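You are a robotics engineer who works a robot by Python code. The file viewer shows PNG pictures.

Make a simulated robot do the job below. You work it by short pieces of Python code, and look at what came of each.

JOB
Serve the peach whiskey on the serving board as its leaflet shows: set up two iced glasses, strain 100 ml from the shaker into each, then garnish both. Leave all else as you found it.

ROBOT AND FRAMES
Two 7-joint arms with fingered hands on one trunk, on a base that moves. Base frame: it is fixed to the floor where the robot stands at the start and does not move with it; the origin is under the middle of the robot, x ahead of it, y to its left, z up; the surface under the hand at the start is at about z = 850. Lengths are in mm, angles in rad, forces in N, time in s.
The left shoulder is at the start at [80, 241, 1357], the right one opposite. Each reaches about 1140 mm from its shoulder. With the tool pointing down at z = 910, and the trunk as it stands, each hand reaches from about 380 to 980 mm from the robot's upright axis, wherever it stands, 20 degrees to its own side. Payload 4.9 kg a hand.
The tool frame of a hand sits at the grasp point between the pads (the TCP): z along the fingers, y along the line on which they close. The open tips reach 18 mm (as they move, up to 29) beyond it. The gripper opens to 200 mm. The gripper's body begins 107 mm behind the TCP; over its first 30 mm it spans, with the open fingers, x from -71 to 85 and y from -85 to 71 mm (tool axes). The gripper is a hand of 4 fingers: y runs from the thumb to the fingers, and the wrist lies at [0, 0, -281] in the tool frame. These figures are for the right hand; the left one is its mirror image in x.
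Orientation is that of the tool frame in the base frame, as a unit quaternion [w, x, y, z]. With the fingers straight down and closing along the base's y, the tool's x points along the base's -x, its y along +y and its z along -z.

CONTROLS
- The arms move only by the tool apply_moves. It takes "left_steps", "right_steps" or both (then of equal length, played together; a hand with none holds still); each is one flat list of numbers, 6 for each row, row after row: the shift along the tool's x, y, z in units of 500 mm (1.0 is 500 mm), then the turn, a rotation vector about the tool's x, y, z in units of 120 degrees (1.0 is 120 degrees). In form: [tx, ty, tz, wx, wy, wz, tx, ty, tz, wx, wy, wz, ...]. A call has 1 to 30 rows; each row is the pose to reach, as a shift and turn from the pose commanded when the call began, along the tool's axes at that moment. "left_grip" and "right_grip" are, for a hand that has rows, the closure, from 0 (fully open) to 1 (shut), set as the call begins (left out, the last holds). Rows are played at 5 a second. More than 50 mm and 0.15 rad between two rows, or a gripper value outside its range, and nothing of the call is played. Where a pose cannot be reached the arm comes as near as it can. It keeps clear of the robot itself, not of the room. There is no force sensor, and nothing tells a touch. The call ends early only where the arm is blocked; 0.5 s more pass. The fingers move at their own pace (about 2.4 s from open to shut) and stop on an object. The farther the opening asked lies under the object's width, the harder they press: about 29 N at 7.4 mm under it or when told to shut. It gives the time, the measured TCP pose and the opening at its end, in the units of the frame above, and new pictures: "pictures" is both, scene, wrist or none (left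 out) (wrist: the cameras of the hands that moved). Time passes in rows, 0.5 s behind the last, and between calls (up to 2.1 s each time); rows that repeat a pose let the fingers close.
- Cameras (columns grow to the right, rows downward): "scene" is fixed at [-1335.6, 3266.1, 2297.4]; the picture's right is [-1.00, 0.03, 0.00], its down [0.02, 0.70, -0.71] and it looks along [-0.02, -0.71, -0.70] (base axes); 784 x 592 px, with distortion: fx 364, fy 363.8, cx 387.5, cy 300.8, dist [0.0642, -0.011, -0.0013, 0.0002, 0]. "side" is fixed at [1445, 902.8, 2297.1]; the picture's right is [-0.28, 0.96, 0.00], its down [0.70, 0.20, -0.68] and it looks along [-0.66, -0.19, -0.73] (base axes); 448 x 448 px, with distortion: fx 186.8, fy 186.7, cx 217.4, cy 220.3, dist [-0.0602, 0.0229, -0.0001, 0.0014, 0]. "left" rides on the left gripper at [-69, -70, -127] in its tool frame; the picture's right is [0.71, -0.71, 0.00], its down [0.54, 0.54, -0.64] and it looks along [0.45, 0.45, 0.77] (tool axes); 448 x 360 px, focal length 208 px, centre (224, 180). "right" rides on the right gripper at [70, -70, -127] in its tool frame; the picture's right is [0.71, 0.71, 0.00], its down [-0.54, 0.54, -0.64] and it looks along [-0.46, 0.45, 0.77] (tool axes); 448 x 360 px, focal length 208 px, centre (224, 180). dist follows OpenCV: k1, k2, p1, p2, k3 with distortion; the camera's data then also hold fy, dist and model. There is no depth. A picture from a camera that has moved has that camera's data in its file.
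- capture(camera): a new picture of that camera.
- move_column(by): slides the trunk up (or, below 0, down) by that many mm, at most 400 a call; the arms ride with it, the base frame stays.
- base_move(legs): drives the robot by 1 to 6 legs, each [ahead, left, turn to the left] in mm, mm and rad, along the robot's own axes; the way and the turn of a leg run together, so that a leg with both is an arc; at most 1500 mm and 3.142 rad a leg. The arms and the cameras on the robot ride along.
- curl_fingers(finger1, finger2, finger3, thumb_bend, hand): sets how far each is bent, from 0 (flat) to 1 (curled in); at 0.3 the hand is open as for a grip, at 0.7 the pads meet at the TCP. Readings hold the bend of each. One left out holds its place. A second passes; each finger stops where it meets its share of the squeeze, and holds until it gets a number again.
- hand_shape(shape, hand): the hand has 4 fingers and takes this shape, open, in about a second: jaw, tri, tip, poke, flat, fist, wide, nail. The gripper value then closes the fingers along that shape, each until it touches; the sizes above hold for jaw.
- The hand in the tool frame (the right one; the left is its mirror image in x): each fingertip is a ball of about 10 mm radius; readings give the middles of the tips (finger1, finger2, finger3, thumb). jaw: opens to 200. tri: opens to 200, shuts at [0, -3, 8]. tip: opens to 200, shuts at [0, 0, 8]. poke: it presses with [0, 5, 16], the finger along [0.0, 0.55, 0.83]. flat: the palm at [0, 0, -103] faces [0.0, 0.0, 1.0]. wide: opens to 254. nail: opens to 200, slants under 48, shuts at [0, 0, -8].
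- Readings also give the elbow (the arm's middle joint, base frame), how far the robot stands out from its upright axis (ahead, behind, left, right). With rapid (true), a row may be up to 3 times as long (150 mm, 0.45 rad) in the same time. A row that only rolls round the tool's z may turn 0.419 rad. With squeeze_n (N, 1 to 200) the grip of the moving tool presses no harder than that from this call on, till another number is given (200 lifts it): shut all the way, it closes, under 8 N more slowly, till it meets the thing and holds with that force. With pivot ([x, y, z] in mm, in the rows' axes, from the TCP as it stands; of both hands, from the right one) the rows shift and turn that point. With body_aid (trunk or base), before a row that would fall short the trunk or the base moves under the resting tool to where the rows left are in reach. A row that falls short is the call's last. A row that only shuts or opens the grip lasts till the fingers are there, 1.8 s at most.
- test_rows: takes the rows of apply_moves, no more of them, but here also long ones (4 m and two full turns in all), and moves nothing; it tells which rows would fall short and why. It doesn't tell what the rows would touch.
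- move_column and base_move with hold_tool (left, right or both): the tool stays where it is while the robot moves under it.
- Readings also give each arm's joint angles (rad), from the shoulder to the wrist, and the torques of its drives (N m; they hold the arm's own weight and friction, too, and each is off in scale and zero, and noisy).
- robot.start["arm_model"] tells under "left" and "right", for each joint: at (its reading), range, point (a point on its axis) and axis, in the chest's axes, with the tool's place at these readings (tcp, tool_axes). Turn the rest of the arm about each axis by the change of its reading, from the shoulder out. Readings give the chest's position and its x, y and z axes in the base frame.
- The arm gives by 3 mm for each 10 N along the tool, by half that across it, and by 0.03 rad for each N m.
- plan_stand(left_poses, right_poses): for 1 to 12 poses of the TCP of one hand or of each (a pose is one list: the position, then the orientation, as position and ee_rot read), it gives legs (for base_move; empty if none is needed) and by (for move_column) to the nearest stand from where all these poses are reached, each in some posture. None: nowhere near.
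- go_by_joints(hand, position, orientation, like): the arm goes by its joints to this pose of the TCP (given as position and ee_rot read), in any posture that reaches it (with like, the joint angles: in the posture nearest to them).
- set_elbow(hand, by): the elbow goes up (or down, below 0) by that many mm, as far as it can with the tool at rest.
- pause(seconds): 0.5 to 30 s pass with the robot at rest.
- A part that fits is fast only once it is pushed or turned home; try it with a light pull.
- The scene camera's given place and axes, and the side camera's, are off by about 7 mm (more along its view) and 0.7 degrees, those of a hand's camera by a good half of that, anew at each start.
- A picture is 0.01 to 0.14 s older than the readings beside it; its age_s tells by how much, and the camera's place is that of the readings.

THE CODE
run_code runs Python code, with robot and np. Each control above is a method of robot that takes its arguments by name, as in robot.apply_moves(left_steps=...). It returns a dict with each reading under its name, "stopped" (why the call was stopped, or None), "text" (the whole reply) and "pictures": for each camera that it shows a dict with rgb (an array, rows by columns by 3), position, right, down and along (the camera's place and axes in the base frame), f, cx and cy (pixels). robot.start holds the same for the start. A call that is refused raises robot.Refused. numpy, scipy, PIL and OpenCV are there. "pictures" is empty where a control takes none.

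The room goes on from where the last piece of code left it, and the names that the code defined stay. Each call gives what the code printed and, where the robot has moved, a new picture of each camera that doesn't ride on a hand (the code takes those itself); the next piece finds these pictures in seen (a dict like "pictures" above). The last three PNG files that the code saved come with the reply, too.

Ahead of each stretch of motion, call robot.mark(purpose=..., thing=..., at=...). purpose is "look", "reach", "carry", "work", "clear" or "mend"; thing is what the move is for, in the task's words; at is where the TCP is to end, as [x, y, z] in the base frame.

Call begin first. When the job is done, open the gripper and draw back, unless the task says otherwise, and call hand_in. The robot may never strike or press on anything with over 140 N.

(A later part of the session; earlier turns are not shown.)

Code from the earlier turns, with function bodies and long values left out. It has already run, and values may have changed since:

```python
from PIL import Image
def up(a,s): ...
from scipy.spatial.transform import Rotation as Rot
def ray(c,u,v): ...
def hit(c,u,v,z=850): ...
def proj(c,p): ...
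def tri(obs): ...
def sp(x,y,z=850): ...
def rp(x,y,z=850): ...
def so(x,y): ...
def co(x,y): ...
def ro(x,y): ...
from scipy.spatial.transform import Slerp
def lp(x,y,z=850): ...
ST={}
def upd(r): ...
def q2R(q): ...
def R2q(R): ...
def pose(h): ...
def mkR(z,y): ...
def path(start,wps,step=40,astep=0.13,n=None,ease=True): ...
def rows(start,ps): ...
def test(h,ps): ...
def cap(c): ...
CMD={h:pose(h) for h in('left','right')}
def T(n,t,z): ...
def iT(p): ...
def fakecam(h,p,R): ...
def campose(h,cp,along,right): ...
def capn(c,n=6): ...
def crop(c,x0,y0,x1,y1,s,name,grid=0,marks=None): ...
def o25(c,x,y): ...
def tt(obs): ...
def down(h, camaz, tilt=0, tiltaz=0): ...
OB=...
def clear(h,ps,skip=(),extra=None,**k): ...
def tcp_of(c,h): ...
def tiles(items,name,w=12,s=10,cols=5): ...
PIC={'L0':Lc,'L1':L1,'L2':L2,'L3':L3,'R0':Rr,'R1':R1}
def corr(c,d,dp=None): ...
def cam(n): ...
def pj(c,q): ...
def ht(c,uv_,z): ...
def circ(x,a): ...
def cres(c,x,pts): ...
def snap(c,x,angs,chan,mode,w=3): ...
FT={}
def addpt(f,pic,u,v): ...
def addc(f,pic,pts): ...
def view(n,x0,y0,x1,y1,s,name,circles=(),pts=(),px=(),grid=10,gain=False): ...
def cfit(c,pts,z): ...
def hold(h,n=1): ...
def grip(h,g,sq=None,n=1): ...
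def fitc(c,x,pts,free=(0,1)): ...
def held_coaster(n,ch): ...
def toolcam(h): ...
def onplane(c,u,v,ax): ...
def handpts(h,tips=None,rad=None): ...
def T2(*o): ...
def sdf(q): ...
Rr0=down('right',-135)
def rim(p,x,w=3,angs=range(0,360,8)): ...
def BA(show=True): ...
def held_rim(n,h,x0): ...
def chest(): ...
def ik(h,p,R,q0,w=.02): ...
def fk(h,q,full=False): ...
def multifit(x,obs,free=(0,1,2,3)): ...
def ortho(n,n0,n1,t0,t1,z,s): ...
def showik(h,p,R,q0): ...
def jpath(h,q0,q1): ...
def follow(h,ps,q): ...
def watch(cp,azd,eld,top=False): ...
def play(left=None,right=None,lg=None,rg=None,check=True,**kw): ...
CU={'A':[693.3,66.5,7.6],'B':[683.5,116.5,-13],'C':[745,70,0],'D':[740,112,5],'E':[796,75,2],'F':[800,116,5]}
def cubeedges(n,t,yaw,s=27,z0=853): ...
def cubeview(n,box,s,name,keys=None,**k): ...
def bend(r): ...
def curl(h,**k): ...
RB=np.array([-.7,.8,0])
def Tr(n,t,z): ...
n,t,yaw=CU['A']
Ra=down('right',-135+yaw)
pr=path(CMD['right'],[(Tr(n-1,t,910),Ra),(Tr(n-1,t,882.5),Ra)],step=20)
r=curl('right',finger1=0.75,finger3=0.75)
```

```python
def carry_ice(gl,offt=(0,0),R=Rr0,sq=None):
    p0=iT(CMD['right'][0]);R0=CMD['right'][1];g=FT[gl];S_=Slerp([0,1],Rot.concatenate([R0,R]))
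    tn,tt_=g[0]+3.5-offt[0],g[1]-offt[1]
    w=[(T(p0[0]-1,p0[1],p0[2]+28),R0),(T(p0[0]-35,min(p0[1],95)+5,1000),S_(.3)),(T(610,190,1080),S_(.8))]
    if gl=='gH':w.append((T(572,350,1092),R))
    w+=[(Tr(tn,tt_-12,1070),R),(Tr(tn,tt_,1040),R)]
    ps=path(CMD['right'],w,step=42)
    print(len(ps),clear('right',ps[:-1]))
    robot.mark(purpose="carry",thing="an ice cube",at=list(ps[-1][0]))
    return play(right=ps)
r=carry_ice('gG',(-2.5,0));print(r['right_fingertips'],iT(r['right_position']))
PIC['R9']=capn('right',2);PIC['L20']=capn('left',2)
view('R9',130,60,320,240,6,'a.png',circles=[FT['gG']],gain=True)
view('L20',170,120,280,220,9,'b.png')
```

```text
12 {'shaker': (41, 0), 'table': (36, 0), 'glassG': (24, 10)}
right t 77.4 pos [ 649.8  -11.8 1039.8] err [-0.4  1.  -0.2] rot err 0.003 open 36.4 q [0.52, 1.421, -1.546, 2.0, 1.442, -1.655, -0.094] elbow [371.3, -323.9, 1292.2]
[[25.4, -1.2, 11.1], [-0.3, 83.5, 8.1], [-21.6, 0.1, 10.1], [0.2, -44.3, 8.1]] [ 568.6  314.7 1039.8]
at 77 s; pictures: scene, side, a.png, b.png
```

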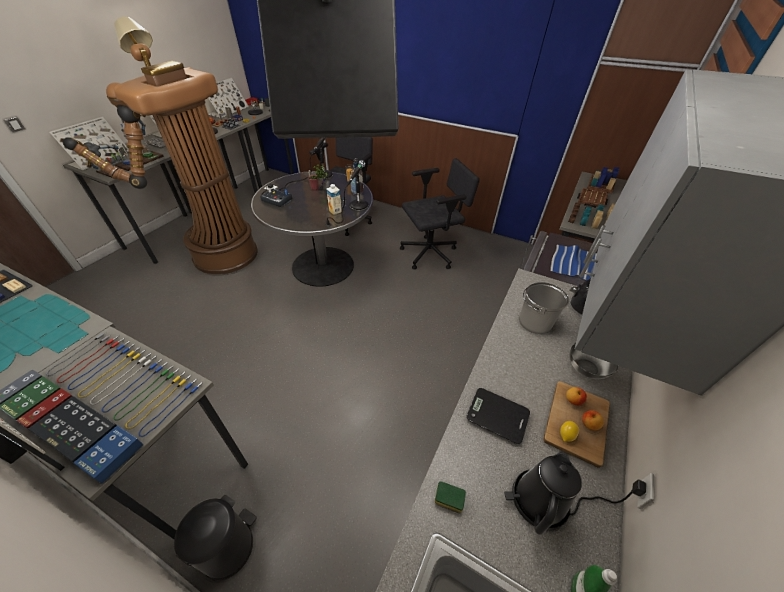

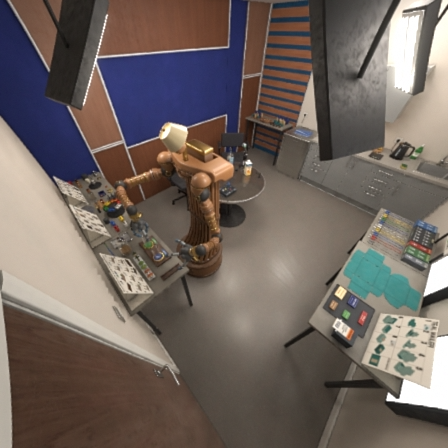

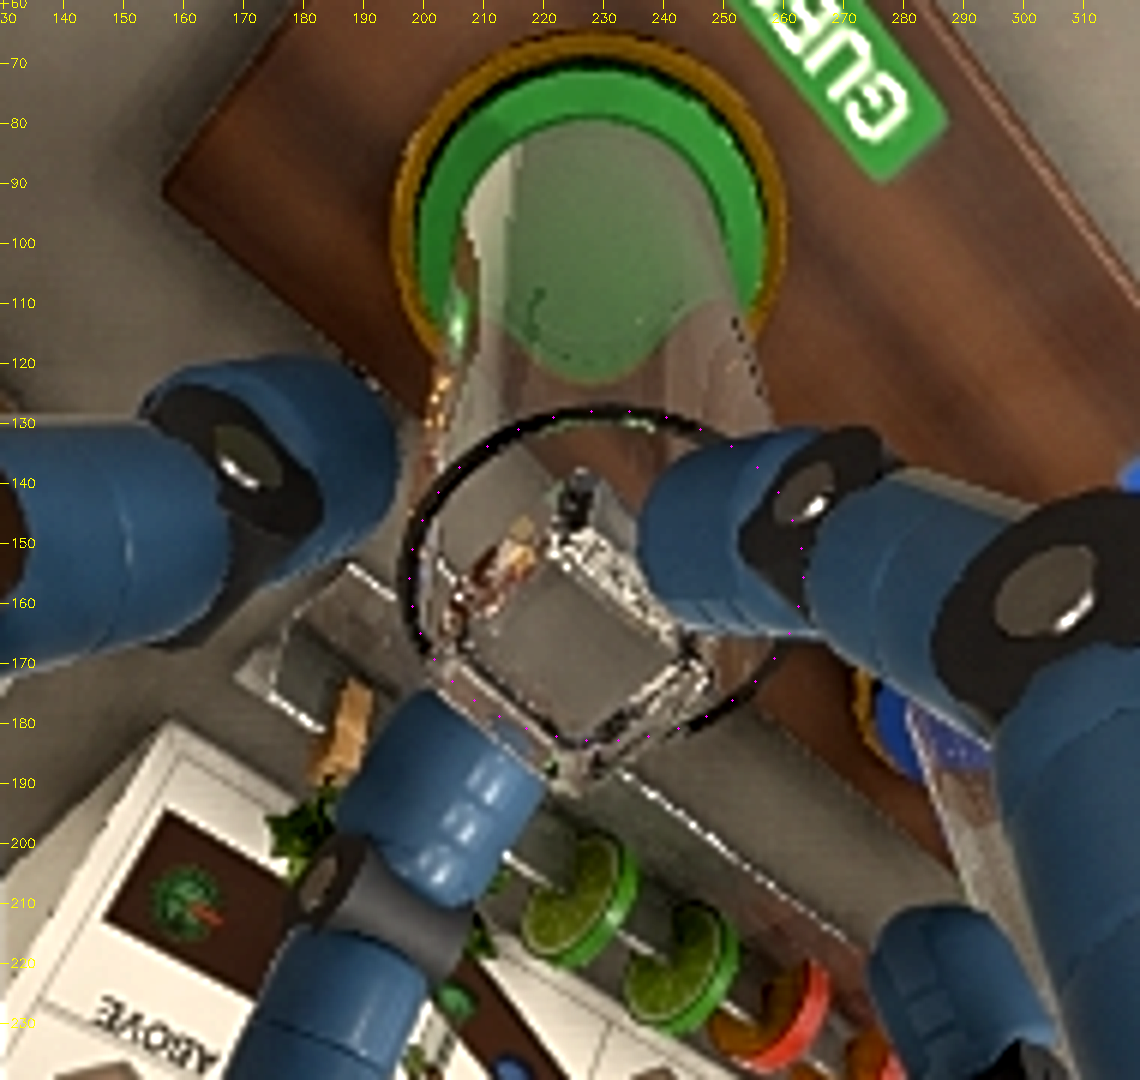

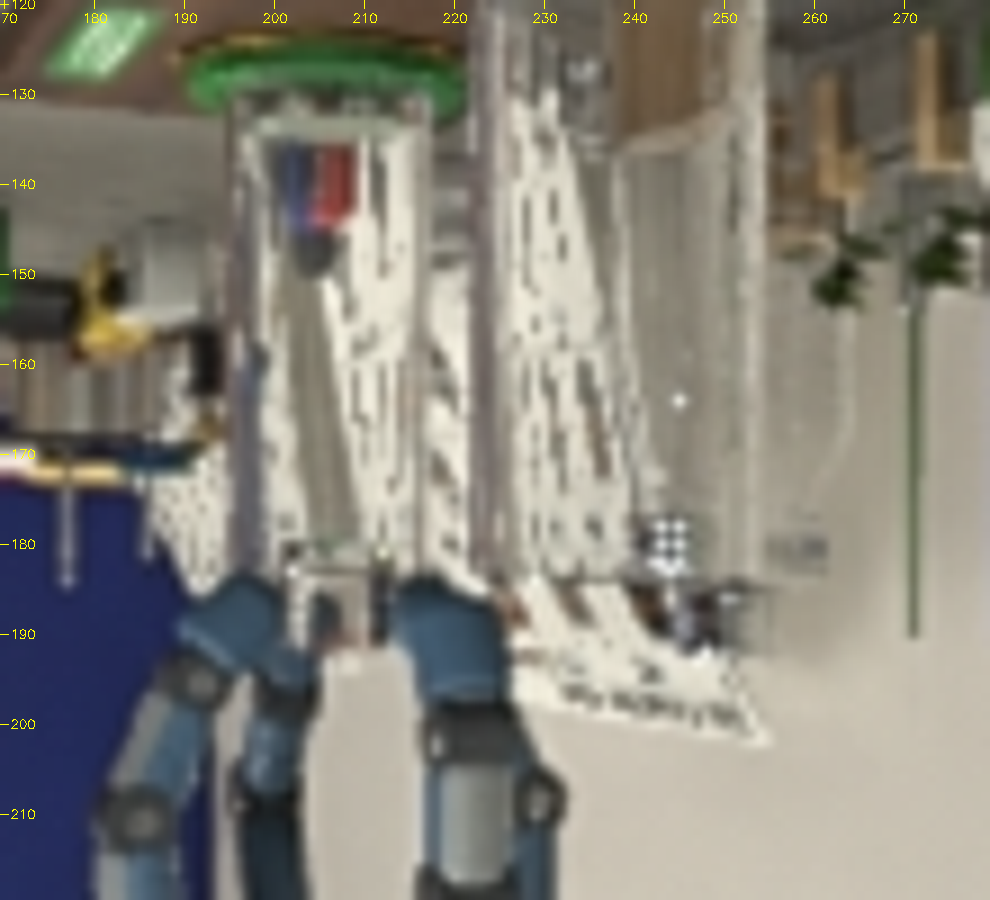

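```python
def ice_next(key,yaw=None,tilt=0,dn=-1,dt=0,z=882.5,rad=26.5,via=None):
    n,t,y=CU[key];y=y if yaw is None else yaw
    p0=iT(CMD['right'][0]);R0=CMD['right'][1];R=down('right',-135+y,tilt,90);S_=Slerp([0,1],Rot.concatenate([R0,R]))
    ax=iT(R.apply([0,0,-1]));e=np.array([n+dn,t+dt,z])
    w=[(T(p0[0],p0[1]-5,1072),R0)]
    if p0[1]>400:w.append((T(572,340,1085),R0))
    w+=[(T(610,185,1070),S_(.4)),(T(min(n-20,735),min(t,100)-10,990),S_(.9)),(Tr(*(e+ax*35)),R)]
    ps=path(CMD['right'],w,step=44);ps+=path(ps[-1],[(Tr(*e),R)],n=3)
    print(len(ps),clear('right',ps[1:],rad=rad))
    return ps
robot.mark(purpose="clear",thing="an ice cube",at=list(CMD['right'][0]+[0,0,30]))
curl('right',finger1=bend(31),finger3=bend(28))
PIC['R10']=capn('right',2);PIC['L21']=capn('left',2)
view('R10',130,60,320,240,6,'a.png',circles=[FT['gG']],gain=True)
view('L21',170,110,280,210,9,'b.png')
ps=ice_next('B')
```

```text
78.7 None [0.6, 0.4, 0.62, 0.56] [[34.0, -0.2, 10.6], [-0.3, 83.5, 8.1], [-29.7, 0.0, 8.3], [0.2, -44.3, 8.1]]
14 {'glassG': (37, 0), 'shaker': (15, 9), 'table': (14, 12)}
at 79 s; pictures: scene, side, a.png, b.png
```

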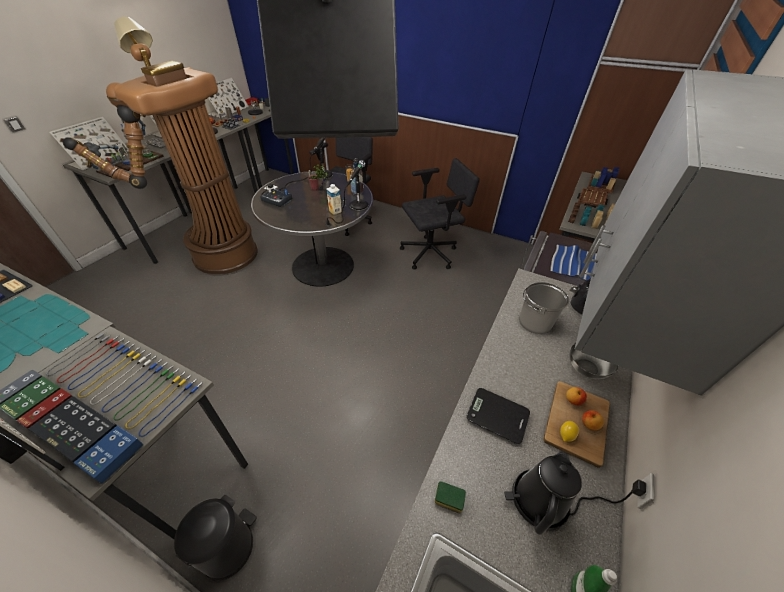

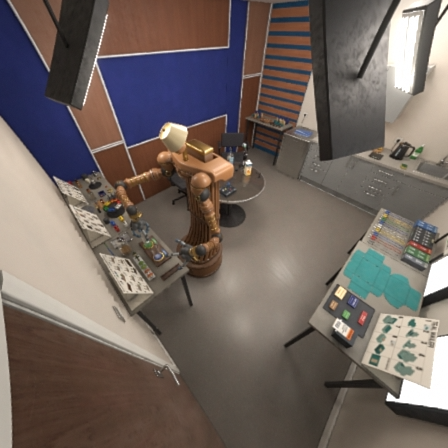

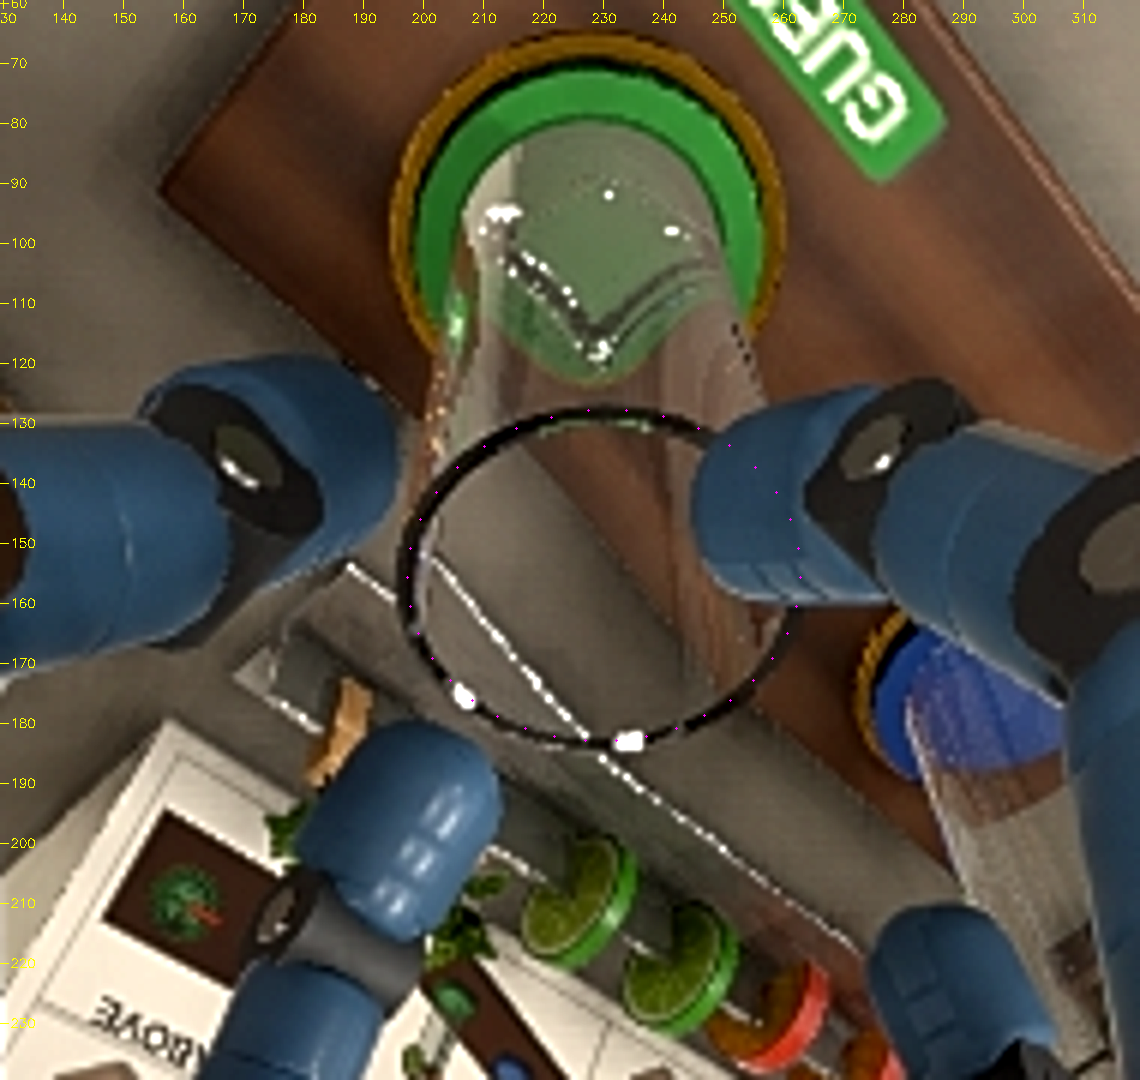

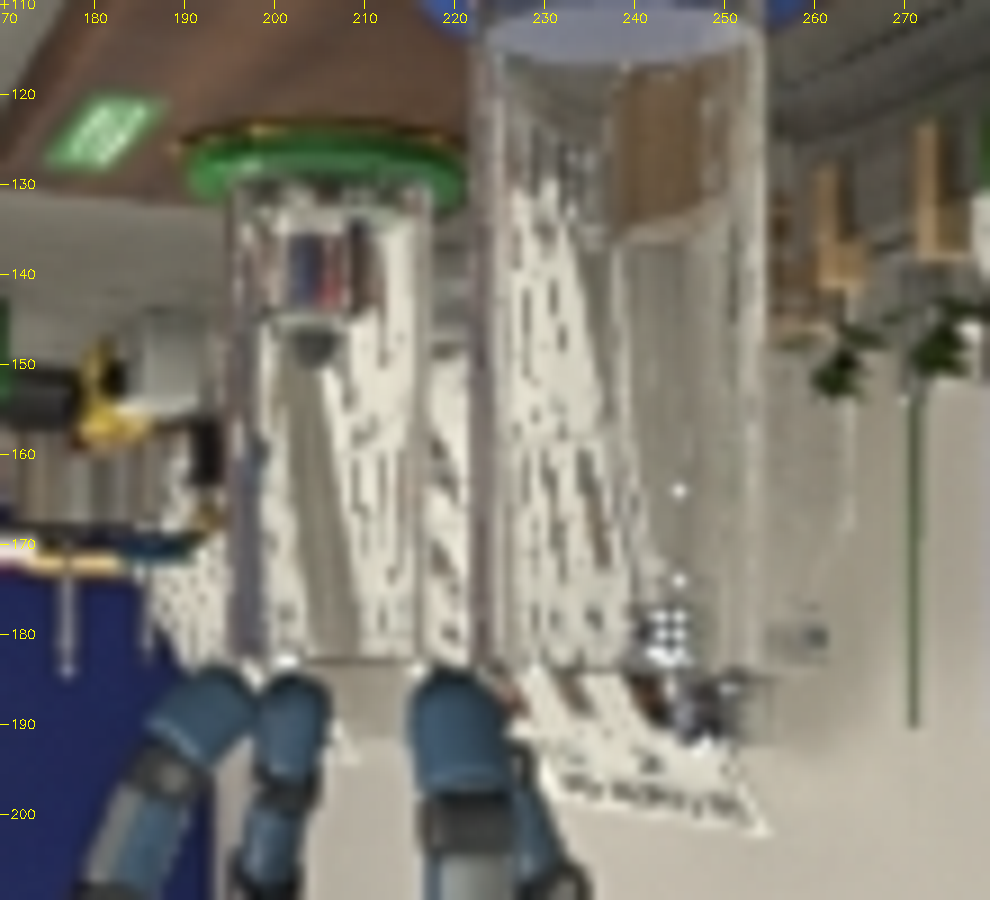

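```python
robot.mark(purpose="reach",thing="an ice cube",at=list(ps[-1][0]))
r=play(right=ps[:-3],rg=0.83,squeeze_n=12);print(r['right_fingertips'])
PIC['R11']=capn('right',3)
CU['C']=[762,70,0]
cubeview('R11',(100,100,290,260),6,'a.png',keys='BCDEF')
Image.fromarray(ortho('R11',640,830,20,160,880,5)).save('b.png')
```

```text
right t 82.0 pos [ 650.4 -239.3  918.2] err [0.9 2.1 0.7] rot err 0.004 open 34.0 q [0.813, 1.293, -1.663, 1.733, 1.283, -1.524, -0.405] elbow [254.1, -364.0, 1234.4]
[[26.9, -0.3, 8.0], [-0.2, 27.2, 8.7], [-27.0, 0.1, 7.5], [-0.2, -27.4, 8.0]]
at 82 s; pictures: scene, side, a.png, b.png
```

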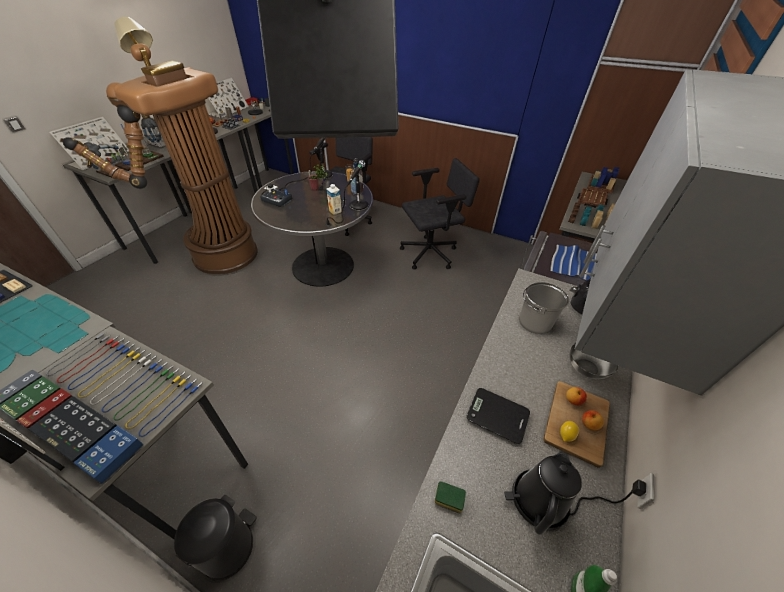

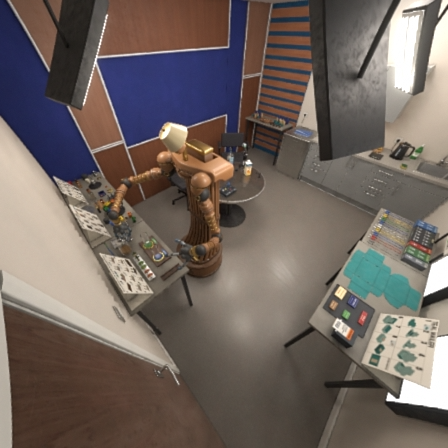

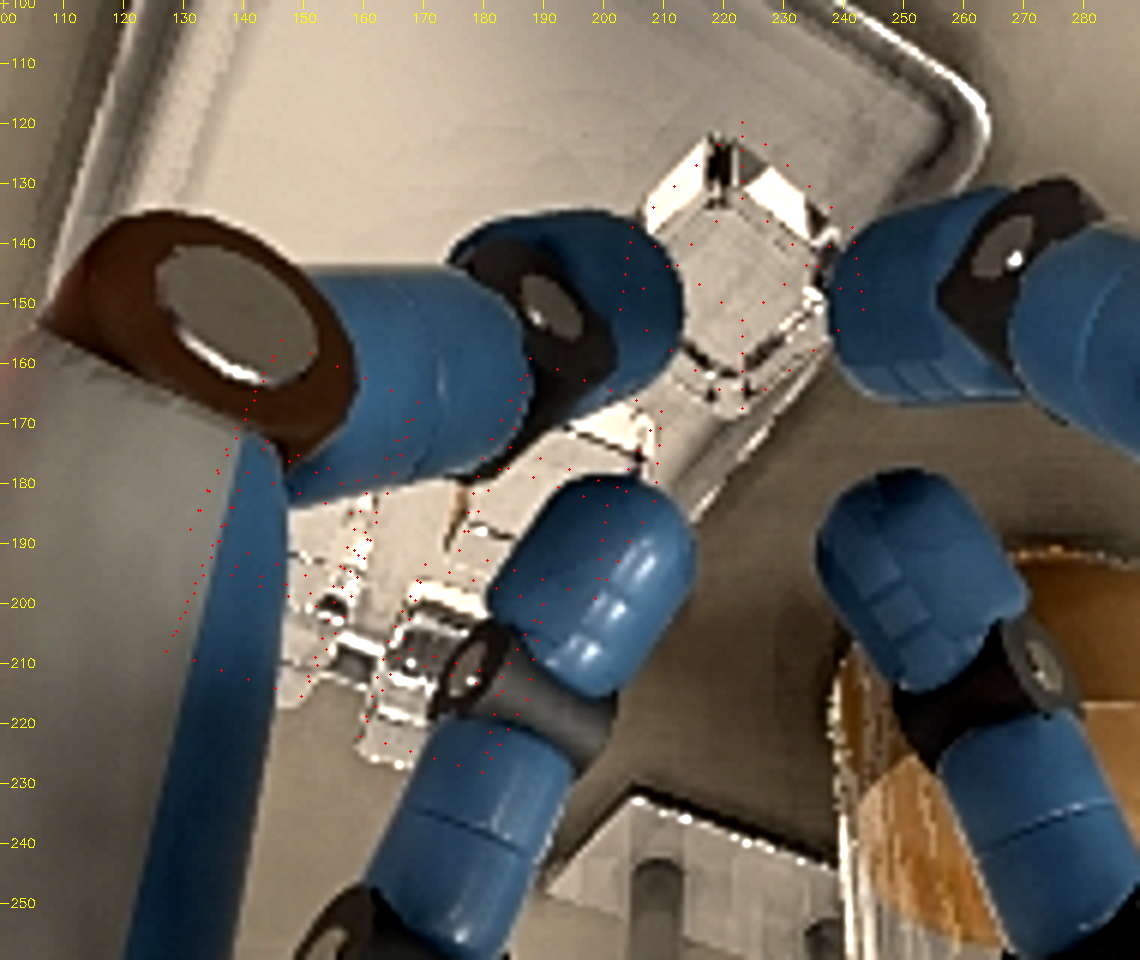

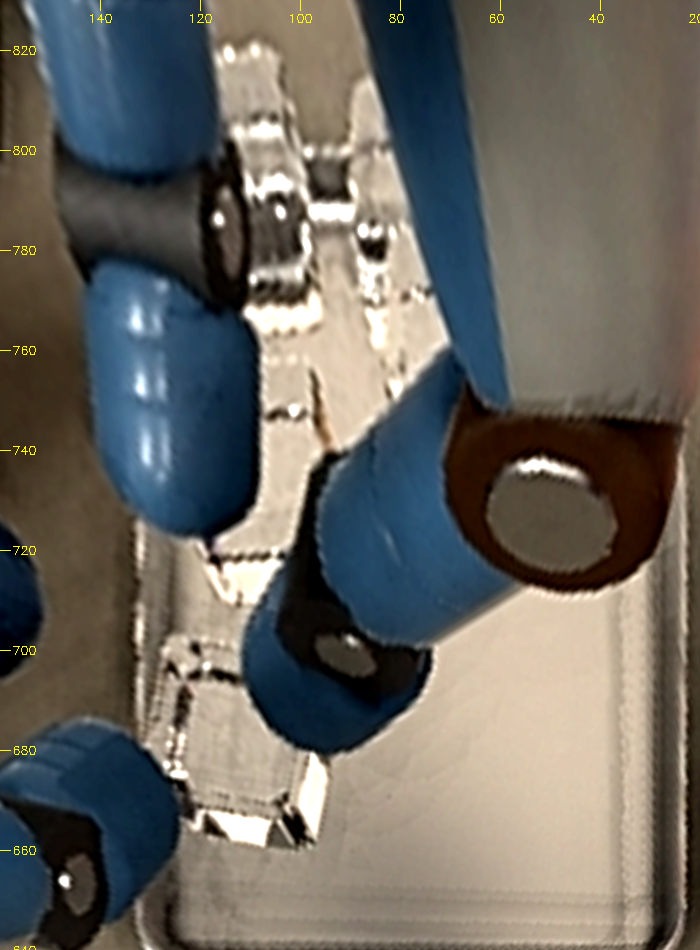

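```python
R=CMD['right'][1]
r=play(right=path(CMD['right'],[(Tr(684.5,116,882.5),R)],n=3))
r=grip('right',1,12);print(r['right_fingertips'],iT(r['right_position']))
PIC['R12']=capn('right',2)
CU['B']=[685,116.3,-13]
cubeview('R12',(130,110,290,260),6,'a.png',keys='BDF')
```

```text
right t 83.0 pos [ 652.6 -242.1  882.4] err [ 1.6  0.7 -0.1] rot err 0.005 open 34.5 q [0.808, 1.264, -1.705, 1.693, 1.25, -1.478, -0.422] elbow [255.4, -362.9, 1216.4]
right t 83.9 pos [ 652.8 -242.   882.5] err [1.8 0.8 0. ] rot err 0.004 open 26.2 q [0.808, 1.264, -1.705, 1.695, 1.248, -1.477, -0.422] elbow [255.4, -362.9, 1216.4]
[[21.9, 0.6, 8.3], [0.9, 22.6, 9.5], [-21.8, 0.5, 7.8], [0.1, -22.7, 6.4]] [686.3 116.8 882.5]
at 84 s; pictures: scene, side, a.png
```

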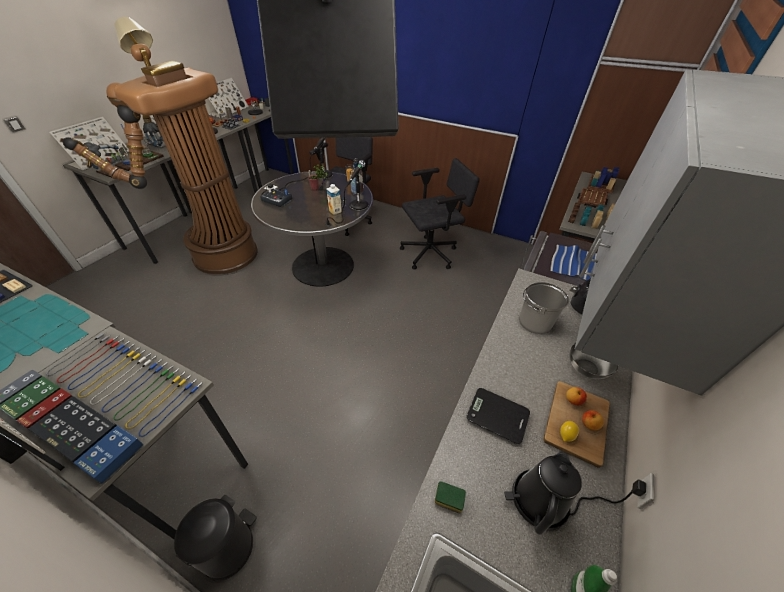

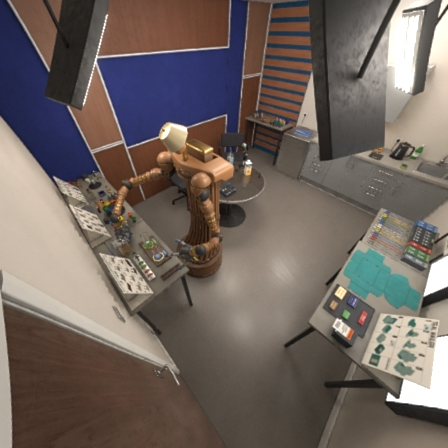

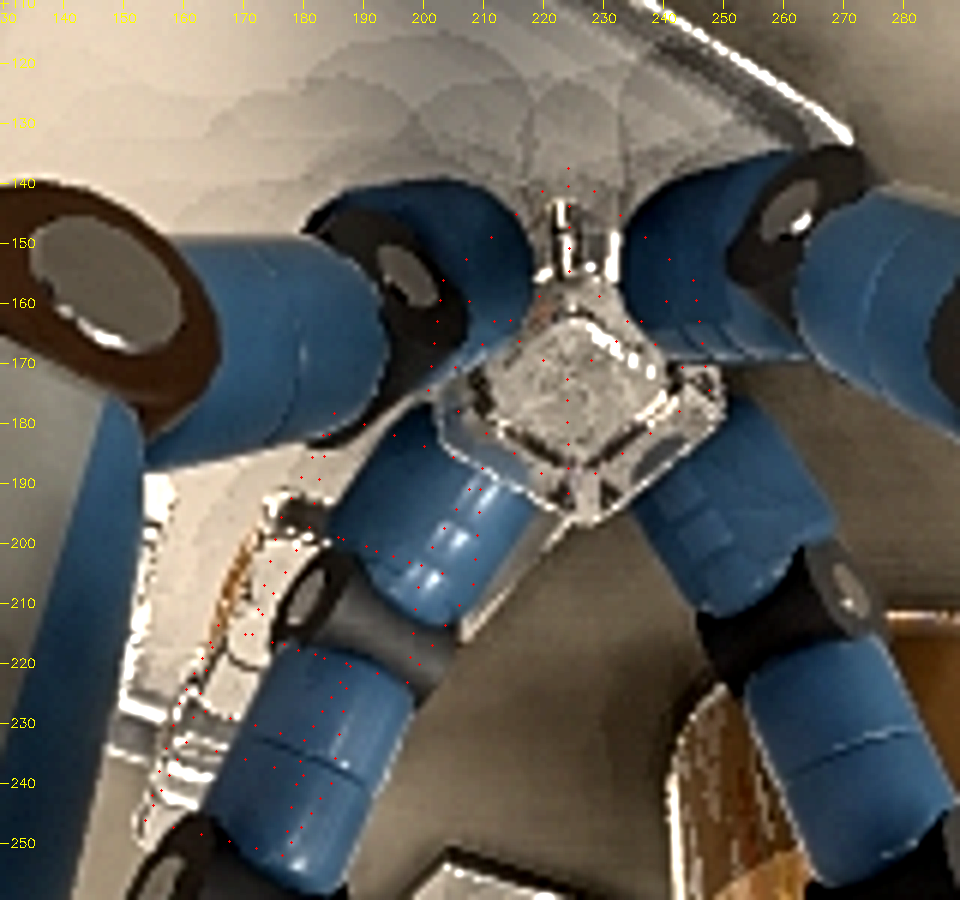

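```python
print([np.round(iT(CMD['left'][0]+CMD['left'][1].apply(x))) for x in ST['left_fingertips']])
r=carry_ice('gH',(-1,0));print(r['right_fingertips'],iT(r['right_position']))
PIC['R13']=capn('right',2)
assert 22<r['right_opening']<30
robot.mark(purpose="clear",thing="an ice cube",at=list(CMD['right'][0]+[0,0,30]))
r=grip('right',0.78)
PIC['R14']=capn('right',2);PIC['L22']=capn('left',2)
view('R14',130,60,320,240,6,'a.png',circles=[FT['gH']],gain=True)
view('L22',170,90,280,210,9,'b.png')
```

```text
[array([364., 695., 943.]), array([ 405.,  603., 1062.]), array([ 547.,  665., 1062.]), array([507., 756., 944.])]
15 {'shaker': (15, 0), 'table': (38, 0), 'glassG': (54, 8), 'glassH': (24, 13)}
right t 88.0 pos [ 740.3  142.  1040.2] err [-0.4 -0.4  0.2] rot err 0.006 open 26.4 q [0.119, 1.456, -1.529, 1.698, 1.456, -1.63, 0.01] elbow [495.7, -190.7, 1302.6]
[[21.9, 0.6, 8.3], [1.1, 22.0, 8.8], [-23.4, 0.4, 6.8], [0.0, -22.4, 8.3]] [ 570.1  493.1 1040.2]
right t 89.9 pos [ 740.6  142.5 1041.2] err [-0.1  0.1  1.2] rot err 0.006 open 43.4 q [0.119, 1.456, -1.527, 1.7, 1.456, -1.63, 0.012] elbow [495.7, -190.7, 1302.6]
at 90 s; pictures: scene, side, a.png, b.png
```

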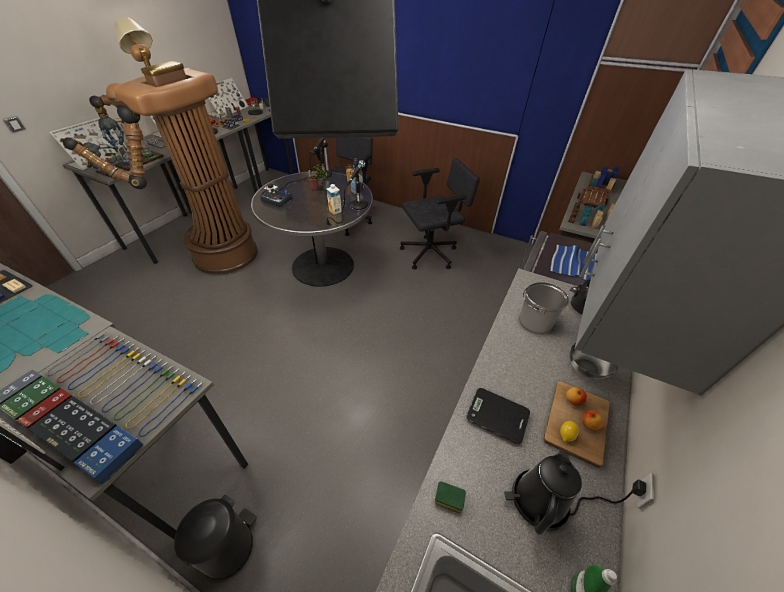

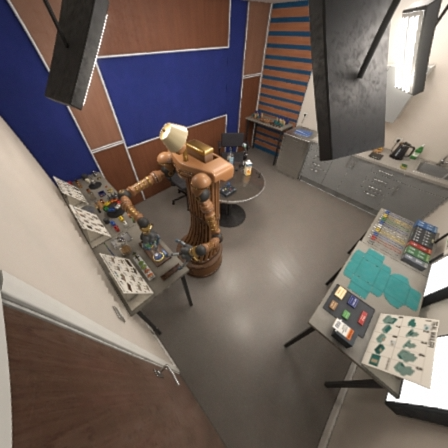

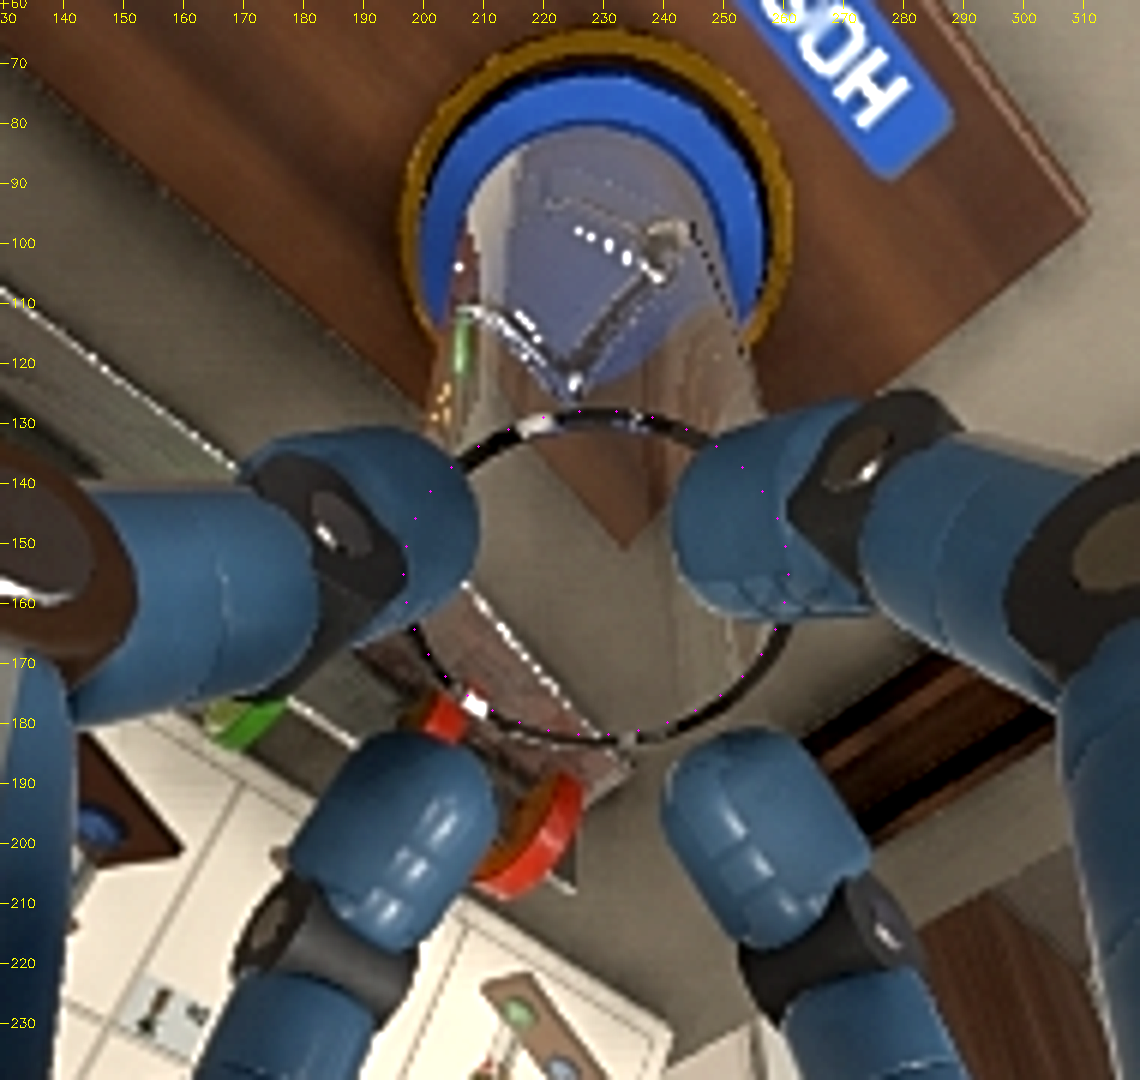

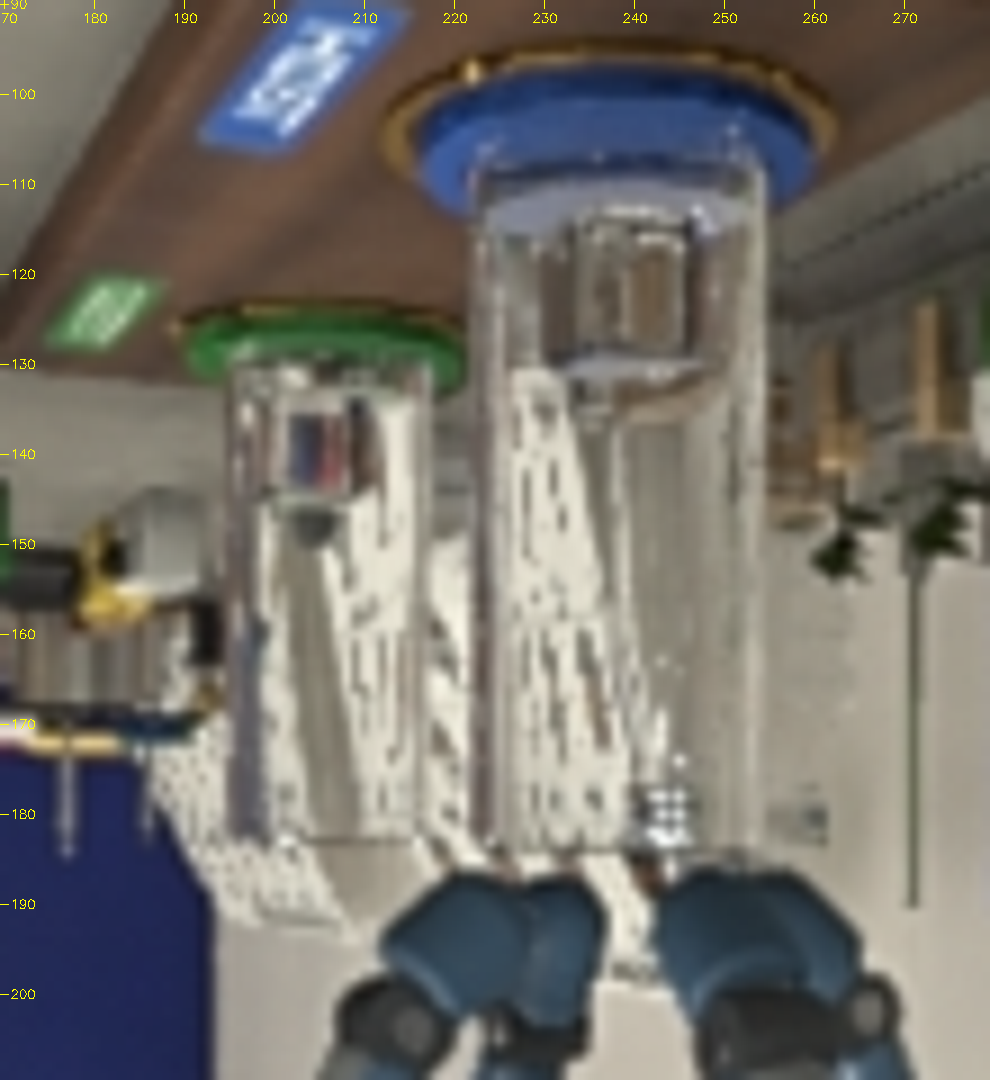

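```python
def to_tray(n,t,z,R,rad=55):
    p0=iT(CMD['right'][0]);R0=CMD['right'][1];S_=Slerp([0,1],Rot.concatenate([R0,R]))
    w=[(T(p0[0],p0[1]-5,1070),R0)]
    if p0[1]>400:w.append((T(572,340,1085),R0))
    w+=[(T(610,180,1070),S_(.4)),(T(n-30,min(t,85),1000),S_(.9)),(Tr(n,t,z),R)]
    ps=path(CMD['right'],w,step=45);print(len(ps),clear('right',ps[1:],rad=rad));return ps
ps=to_tray(762,78,945,Rr0)
robot.mark(purpose="reach",thing="an ice cube",at=list(T(762,70,882.5)))
r=play(right=ps,rg=0.58)
PIC['R15']=capn('right',3)
CU['D']=[752,113,5]
cubeview('R15',(150,100,290,220),8,'a.png',keys='CDEF')
Image.fromarray(ortho('R15',700,850,20,160,880,6)).save('b.png')
```

```text
16 {'glassH': (41, 0), 'glassG': (44, 6), 'shaker': (20, 12), 'leaflet2': (34, 14)}
right t 94.2 pos [ 699.2 -313.   945.9] err [0.1 1.5 0.9] rot err 0.006 open 83.4 q [0.744, 1.36, -1.613, 1.489, 1.358, -1.511, -0.806] elbow [288.3, -365.5, 1260.9]
at 94 s; pictures: scene, side, a.png, b.png
```

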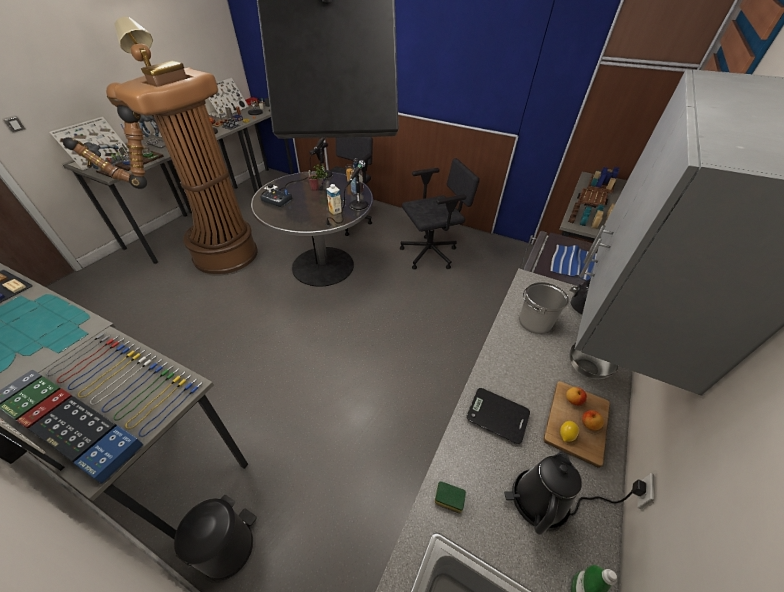

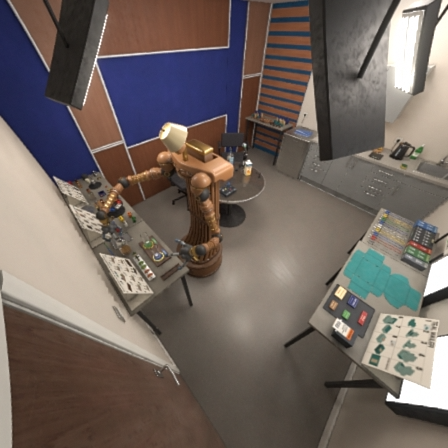

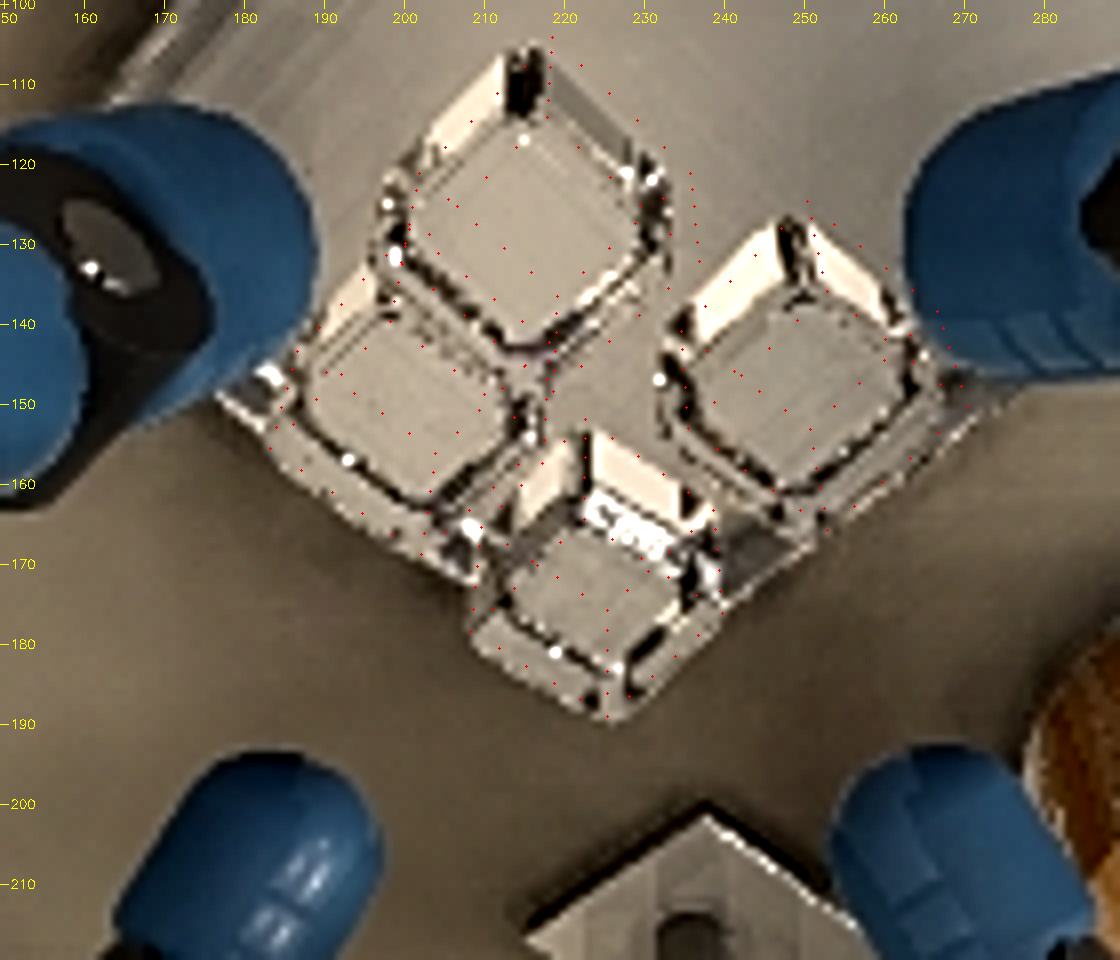

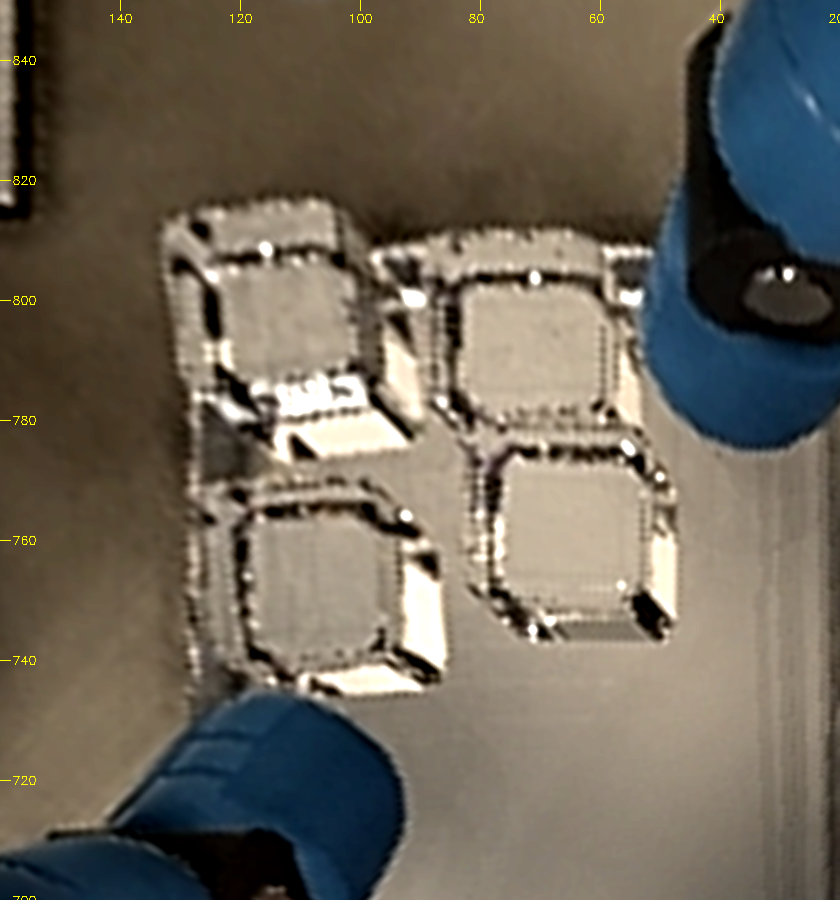

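```python
CU.update(C=[765,68,0],D=[755,112,3],E=[797.5,75,2],F=[801,117,7])
cb=T2(('R0',163,110.7),('R1',151,168.5),('R3',45,168.7));print(cb)
c=cam('R0');c1=cam('R1')
# left edge of the neighbouring leaflet: plane through the camera and the edge, from two pictures
def plane(c,a,b): 
    n_=np.cross(ray(c,*a),ray(c,*b));return n_/np.linalg.norm(n_)
d=iT(np.cross(plane(c,(163,110.7),(94,159.5)),plane(c1,(151,168.5),(114,226))));d/=np.linalg.norm(d)*np.sign(d[2]);print(d*100,np.degrees(np.arctan2(d[0],d[2])))
print('straw tubes',T2(('R0',176,225),('R6',198.6,257.3),('R1',208.8,249.3)),T2(('R0',184,239.6),('R6',223.8,269.5),('R1',225,257.7)))
view('R15',0,0,448,360,3,'a.png',grid=20)
```

```text
(array([785.3, -35.1, 856.1]), [[0.1, -0.6], [0.1, 0.9], [0.2, -0.6]])
[45.9 -1.4 88.8] 27.3051112644969
straw tubes (array([848.8, 192.2, 913.5]), [[-0.1, 0.1], [-0.7, 0.1], [0.5, -0.1]]) (array([856.7, 256.5, 906.9]), [[-0.0, -0.1], [-0.1, 0.3], [0.1, -0.1]])
at 94 s; pictures: a.png
```

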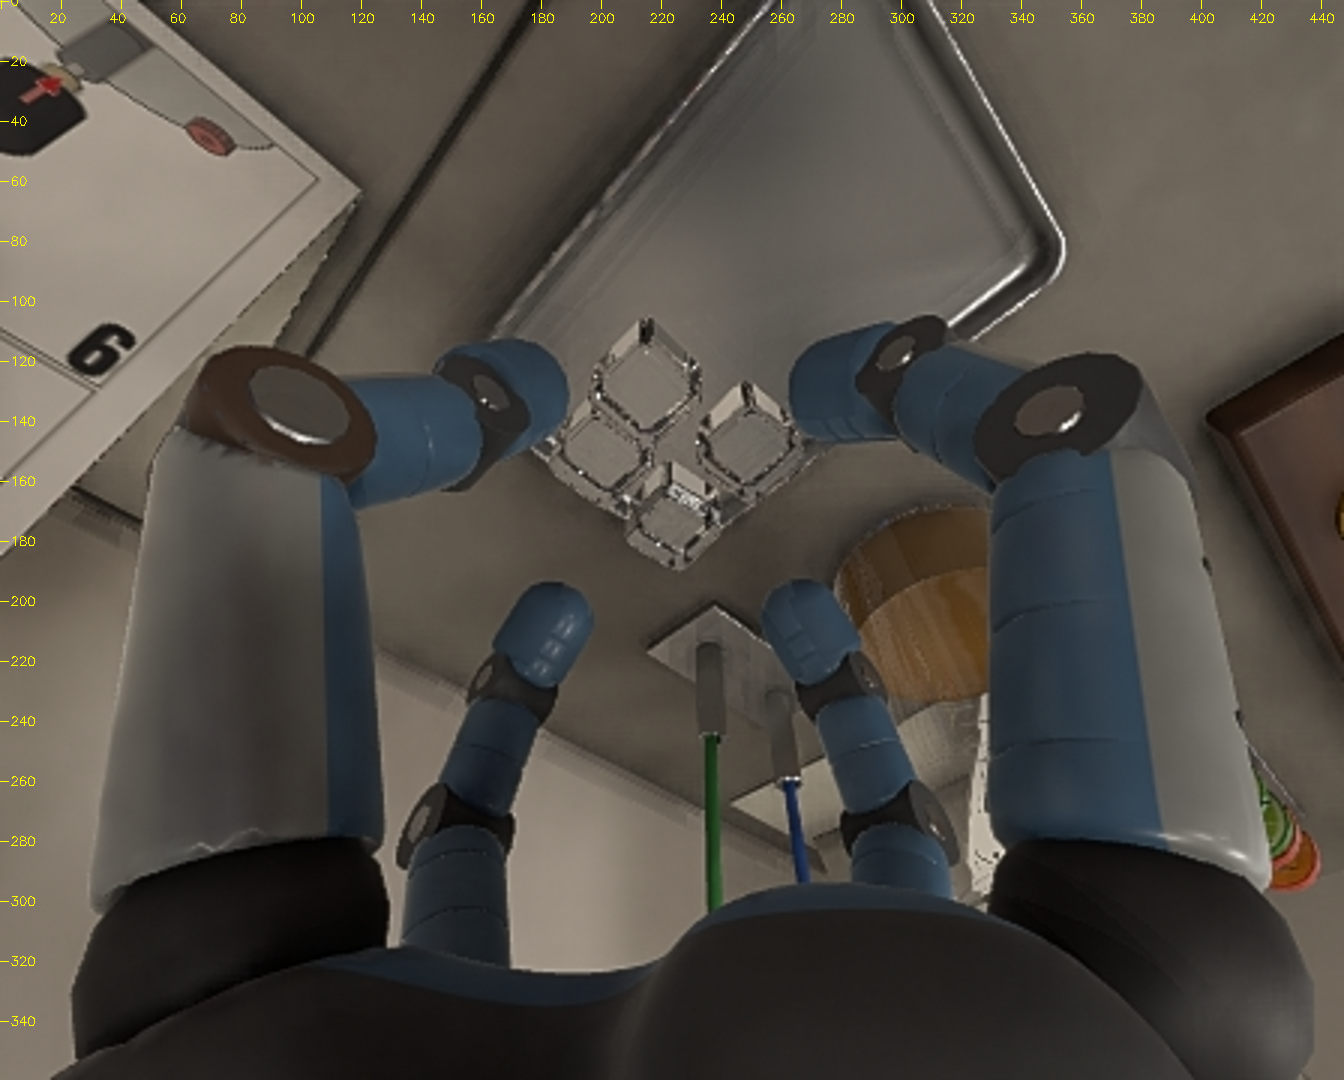

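```python
_sdf=sdf
def sdf(q):
    D=_sdf(q);D['leaflet2']=_sdf(q-[25,-28,0])['leaflet2'];return D
OB['straw1']=(849,192,6,1048);OB['straw2']=(855,254,6,1048)
curl('right',finger2=0.632,thumb_bend=bend(40),finger3=bend(68))
ps=path(CMD['right'],[(Tr(765,61,912),Rr0)],n=2)+[(Tr(765,61,901),Rr0),(Tr(765,61,896),Rr0),(Tr(765,58.5,892.5),Rr0),(Tr(765,55.5,889),Rr0),(Tr(765,52.5,886),Rr0),(Tr(765,50,883),Rr0)]
print(clear('right',ps))
r=play(right=ps);print(r['right_fingertips'],iT(r['right_position']))
PIC['R16']=capn('right',2)
cubeview('R16',(150,120,290,240),8,'a.png',keys='CDEF')
```

```text
95.5 None [0.53, 0.57, 0.46, 0.57] [[50.0, 0.1, 7.6], [0.0, 41.2, 10.5], [-70.5, 0.0, 7.9], [-0.1, -41.4, 7.6]]
{'shaker': (37, 0), 'table': (12, 7), 'leaflet2': (28, 7)}
right t 97.5 pos [ 688.8 -339.5  883.6] err [1.1 0.7 0.6] rot err 0.005 open 51.2 q [0.763, 1.299, -1.663, 1.414, 1.309, -1.438, -0.881] elbow [273.0, -361.0, 1230.0]
[[50.0, 0.1, 7.6], [0.4, 27.8, 7.9], [-70.5, 0.0, 7.9], [-0.1, -41.4, 7.6]] [766.3  50.4 883.6]
at 97 s; pictures: scene, side, a.png
```

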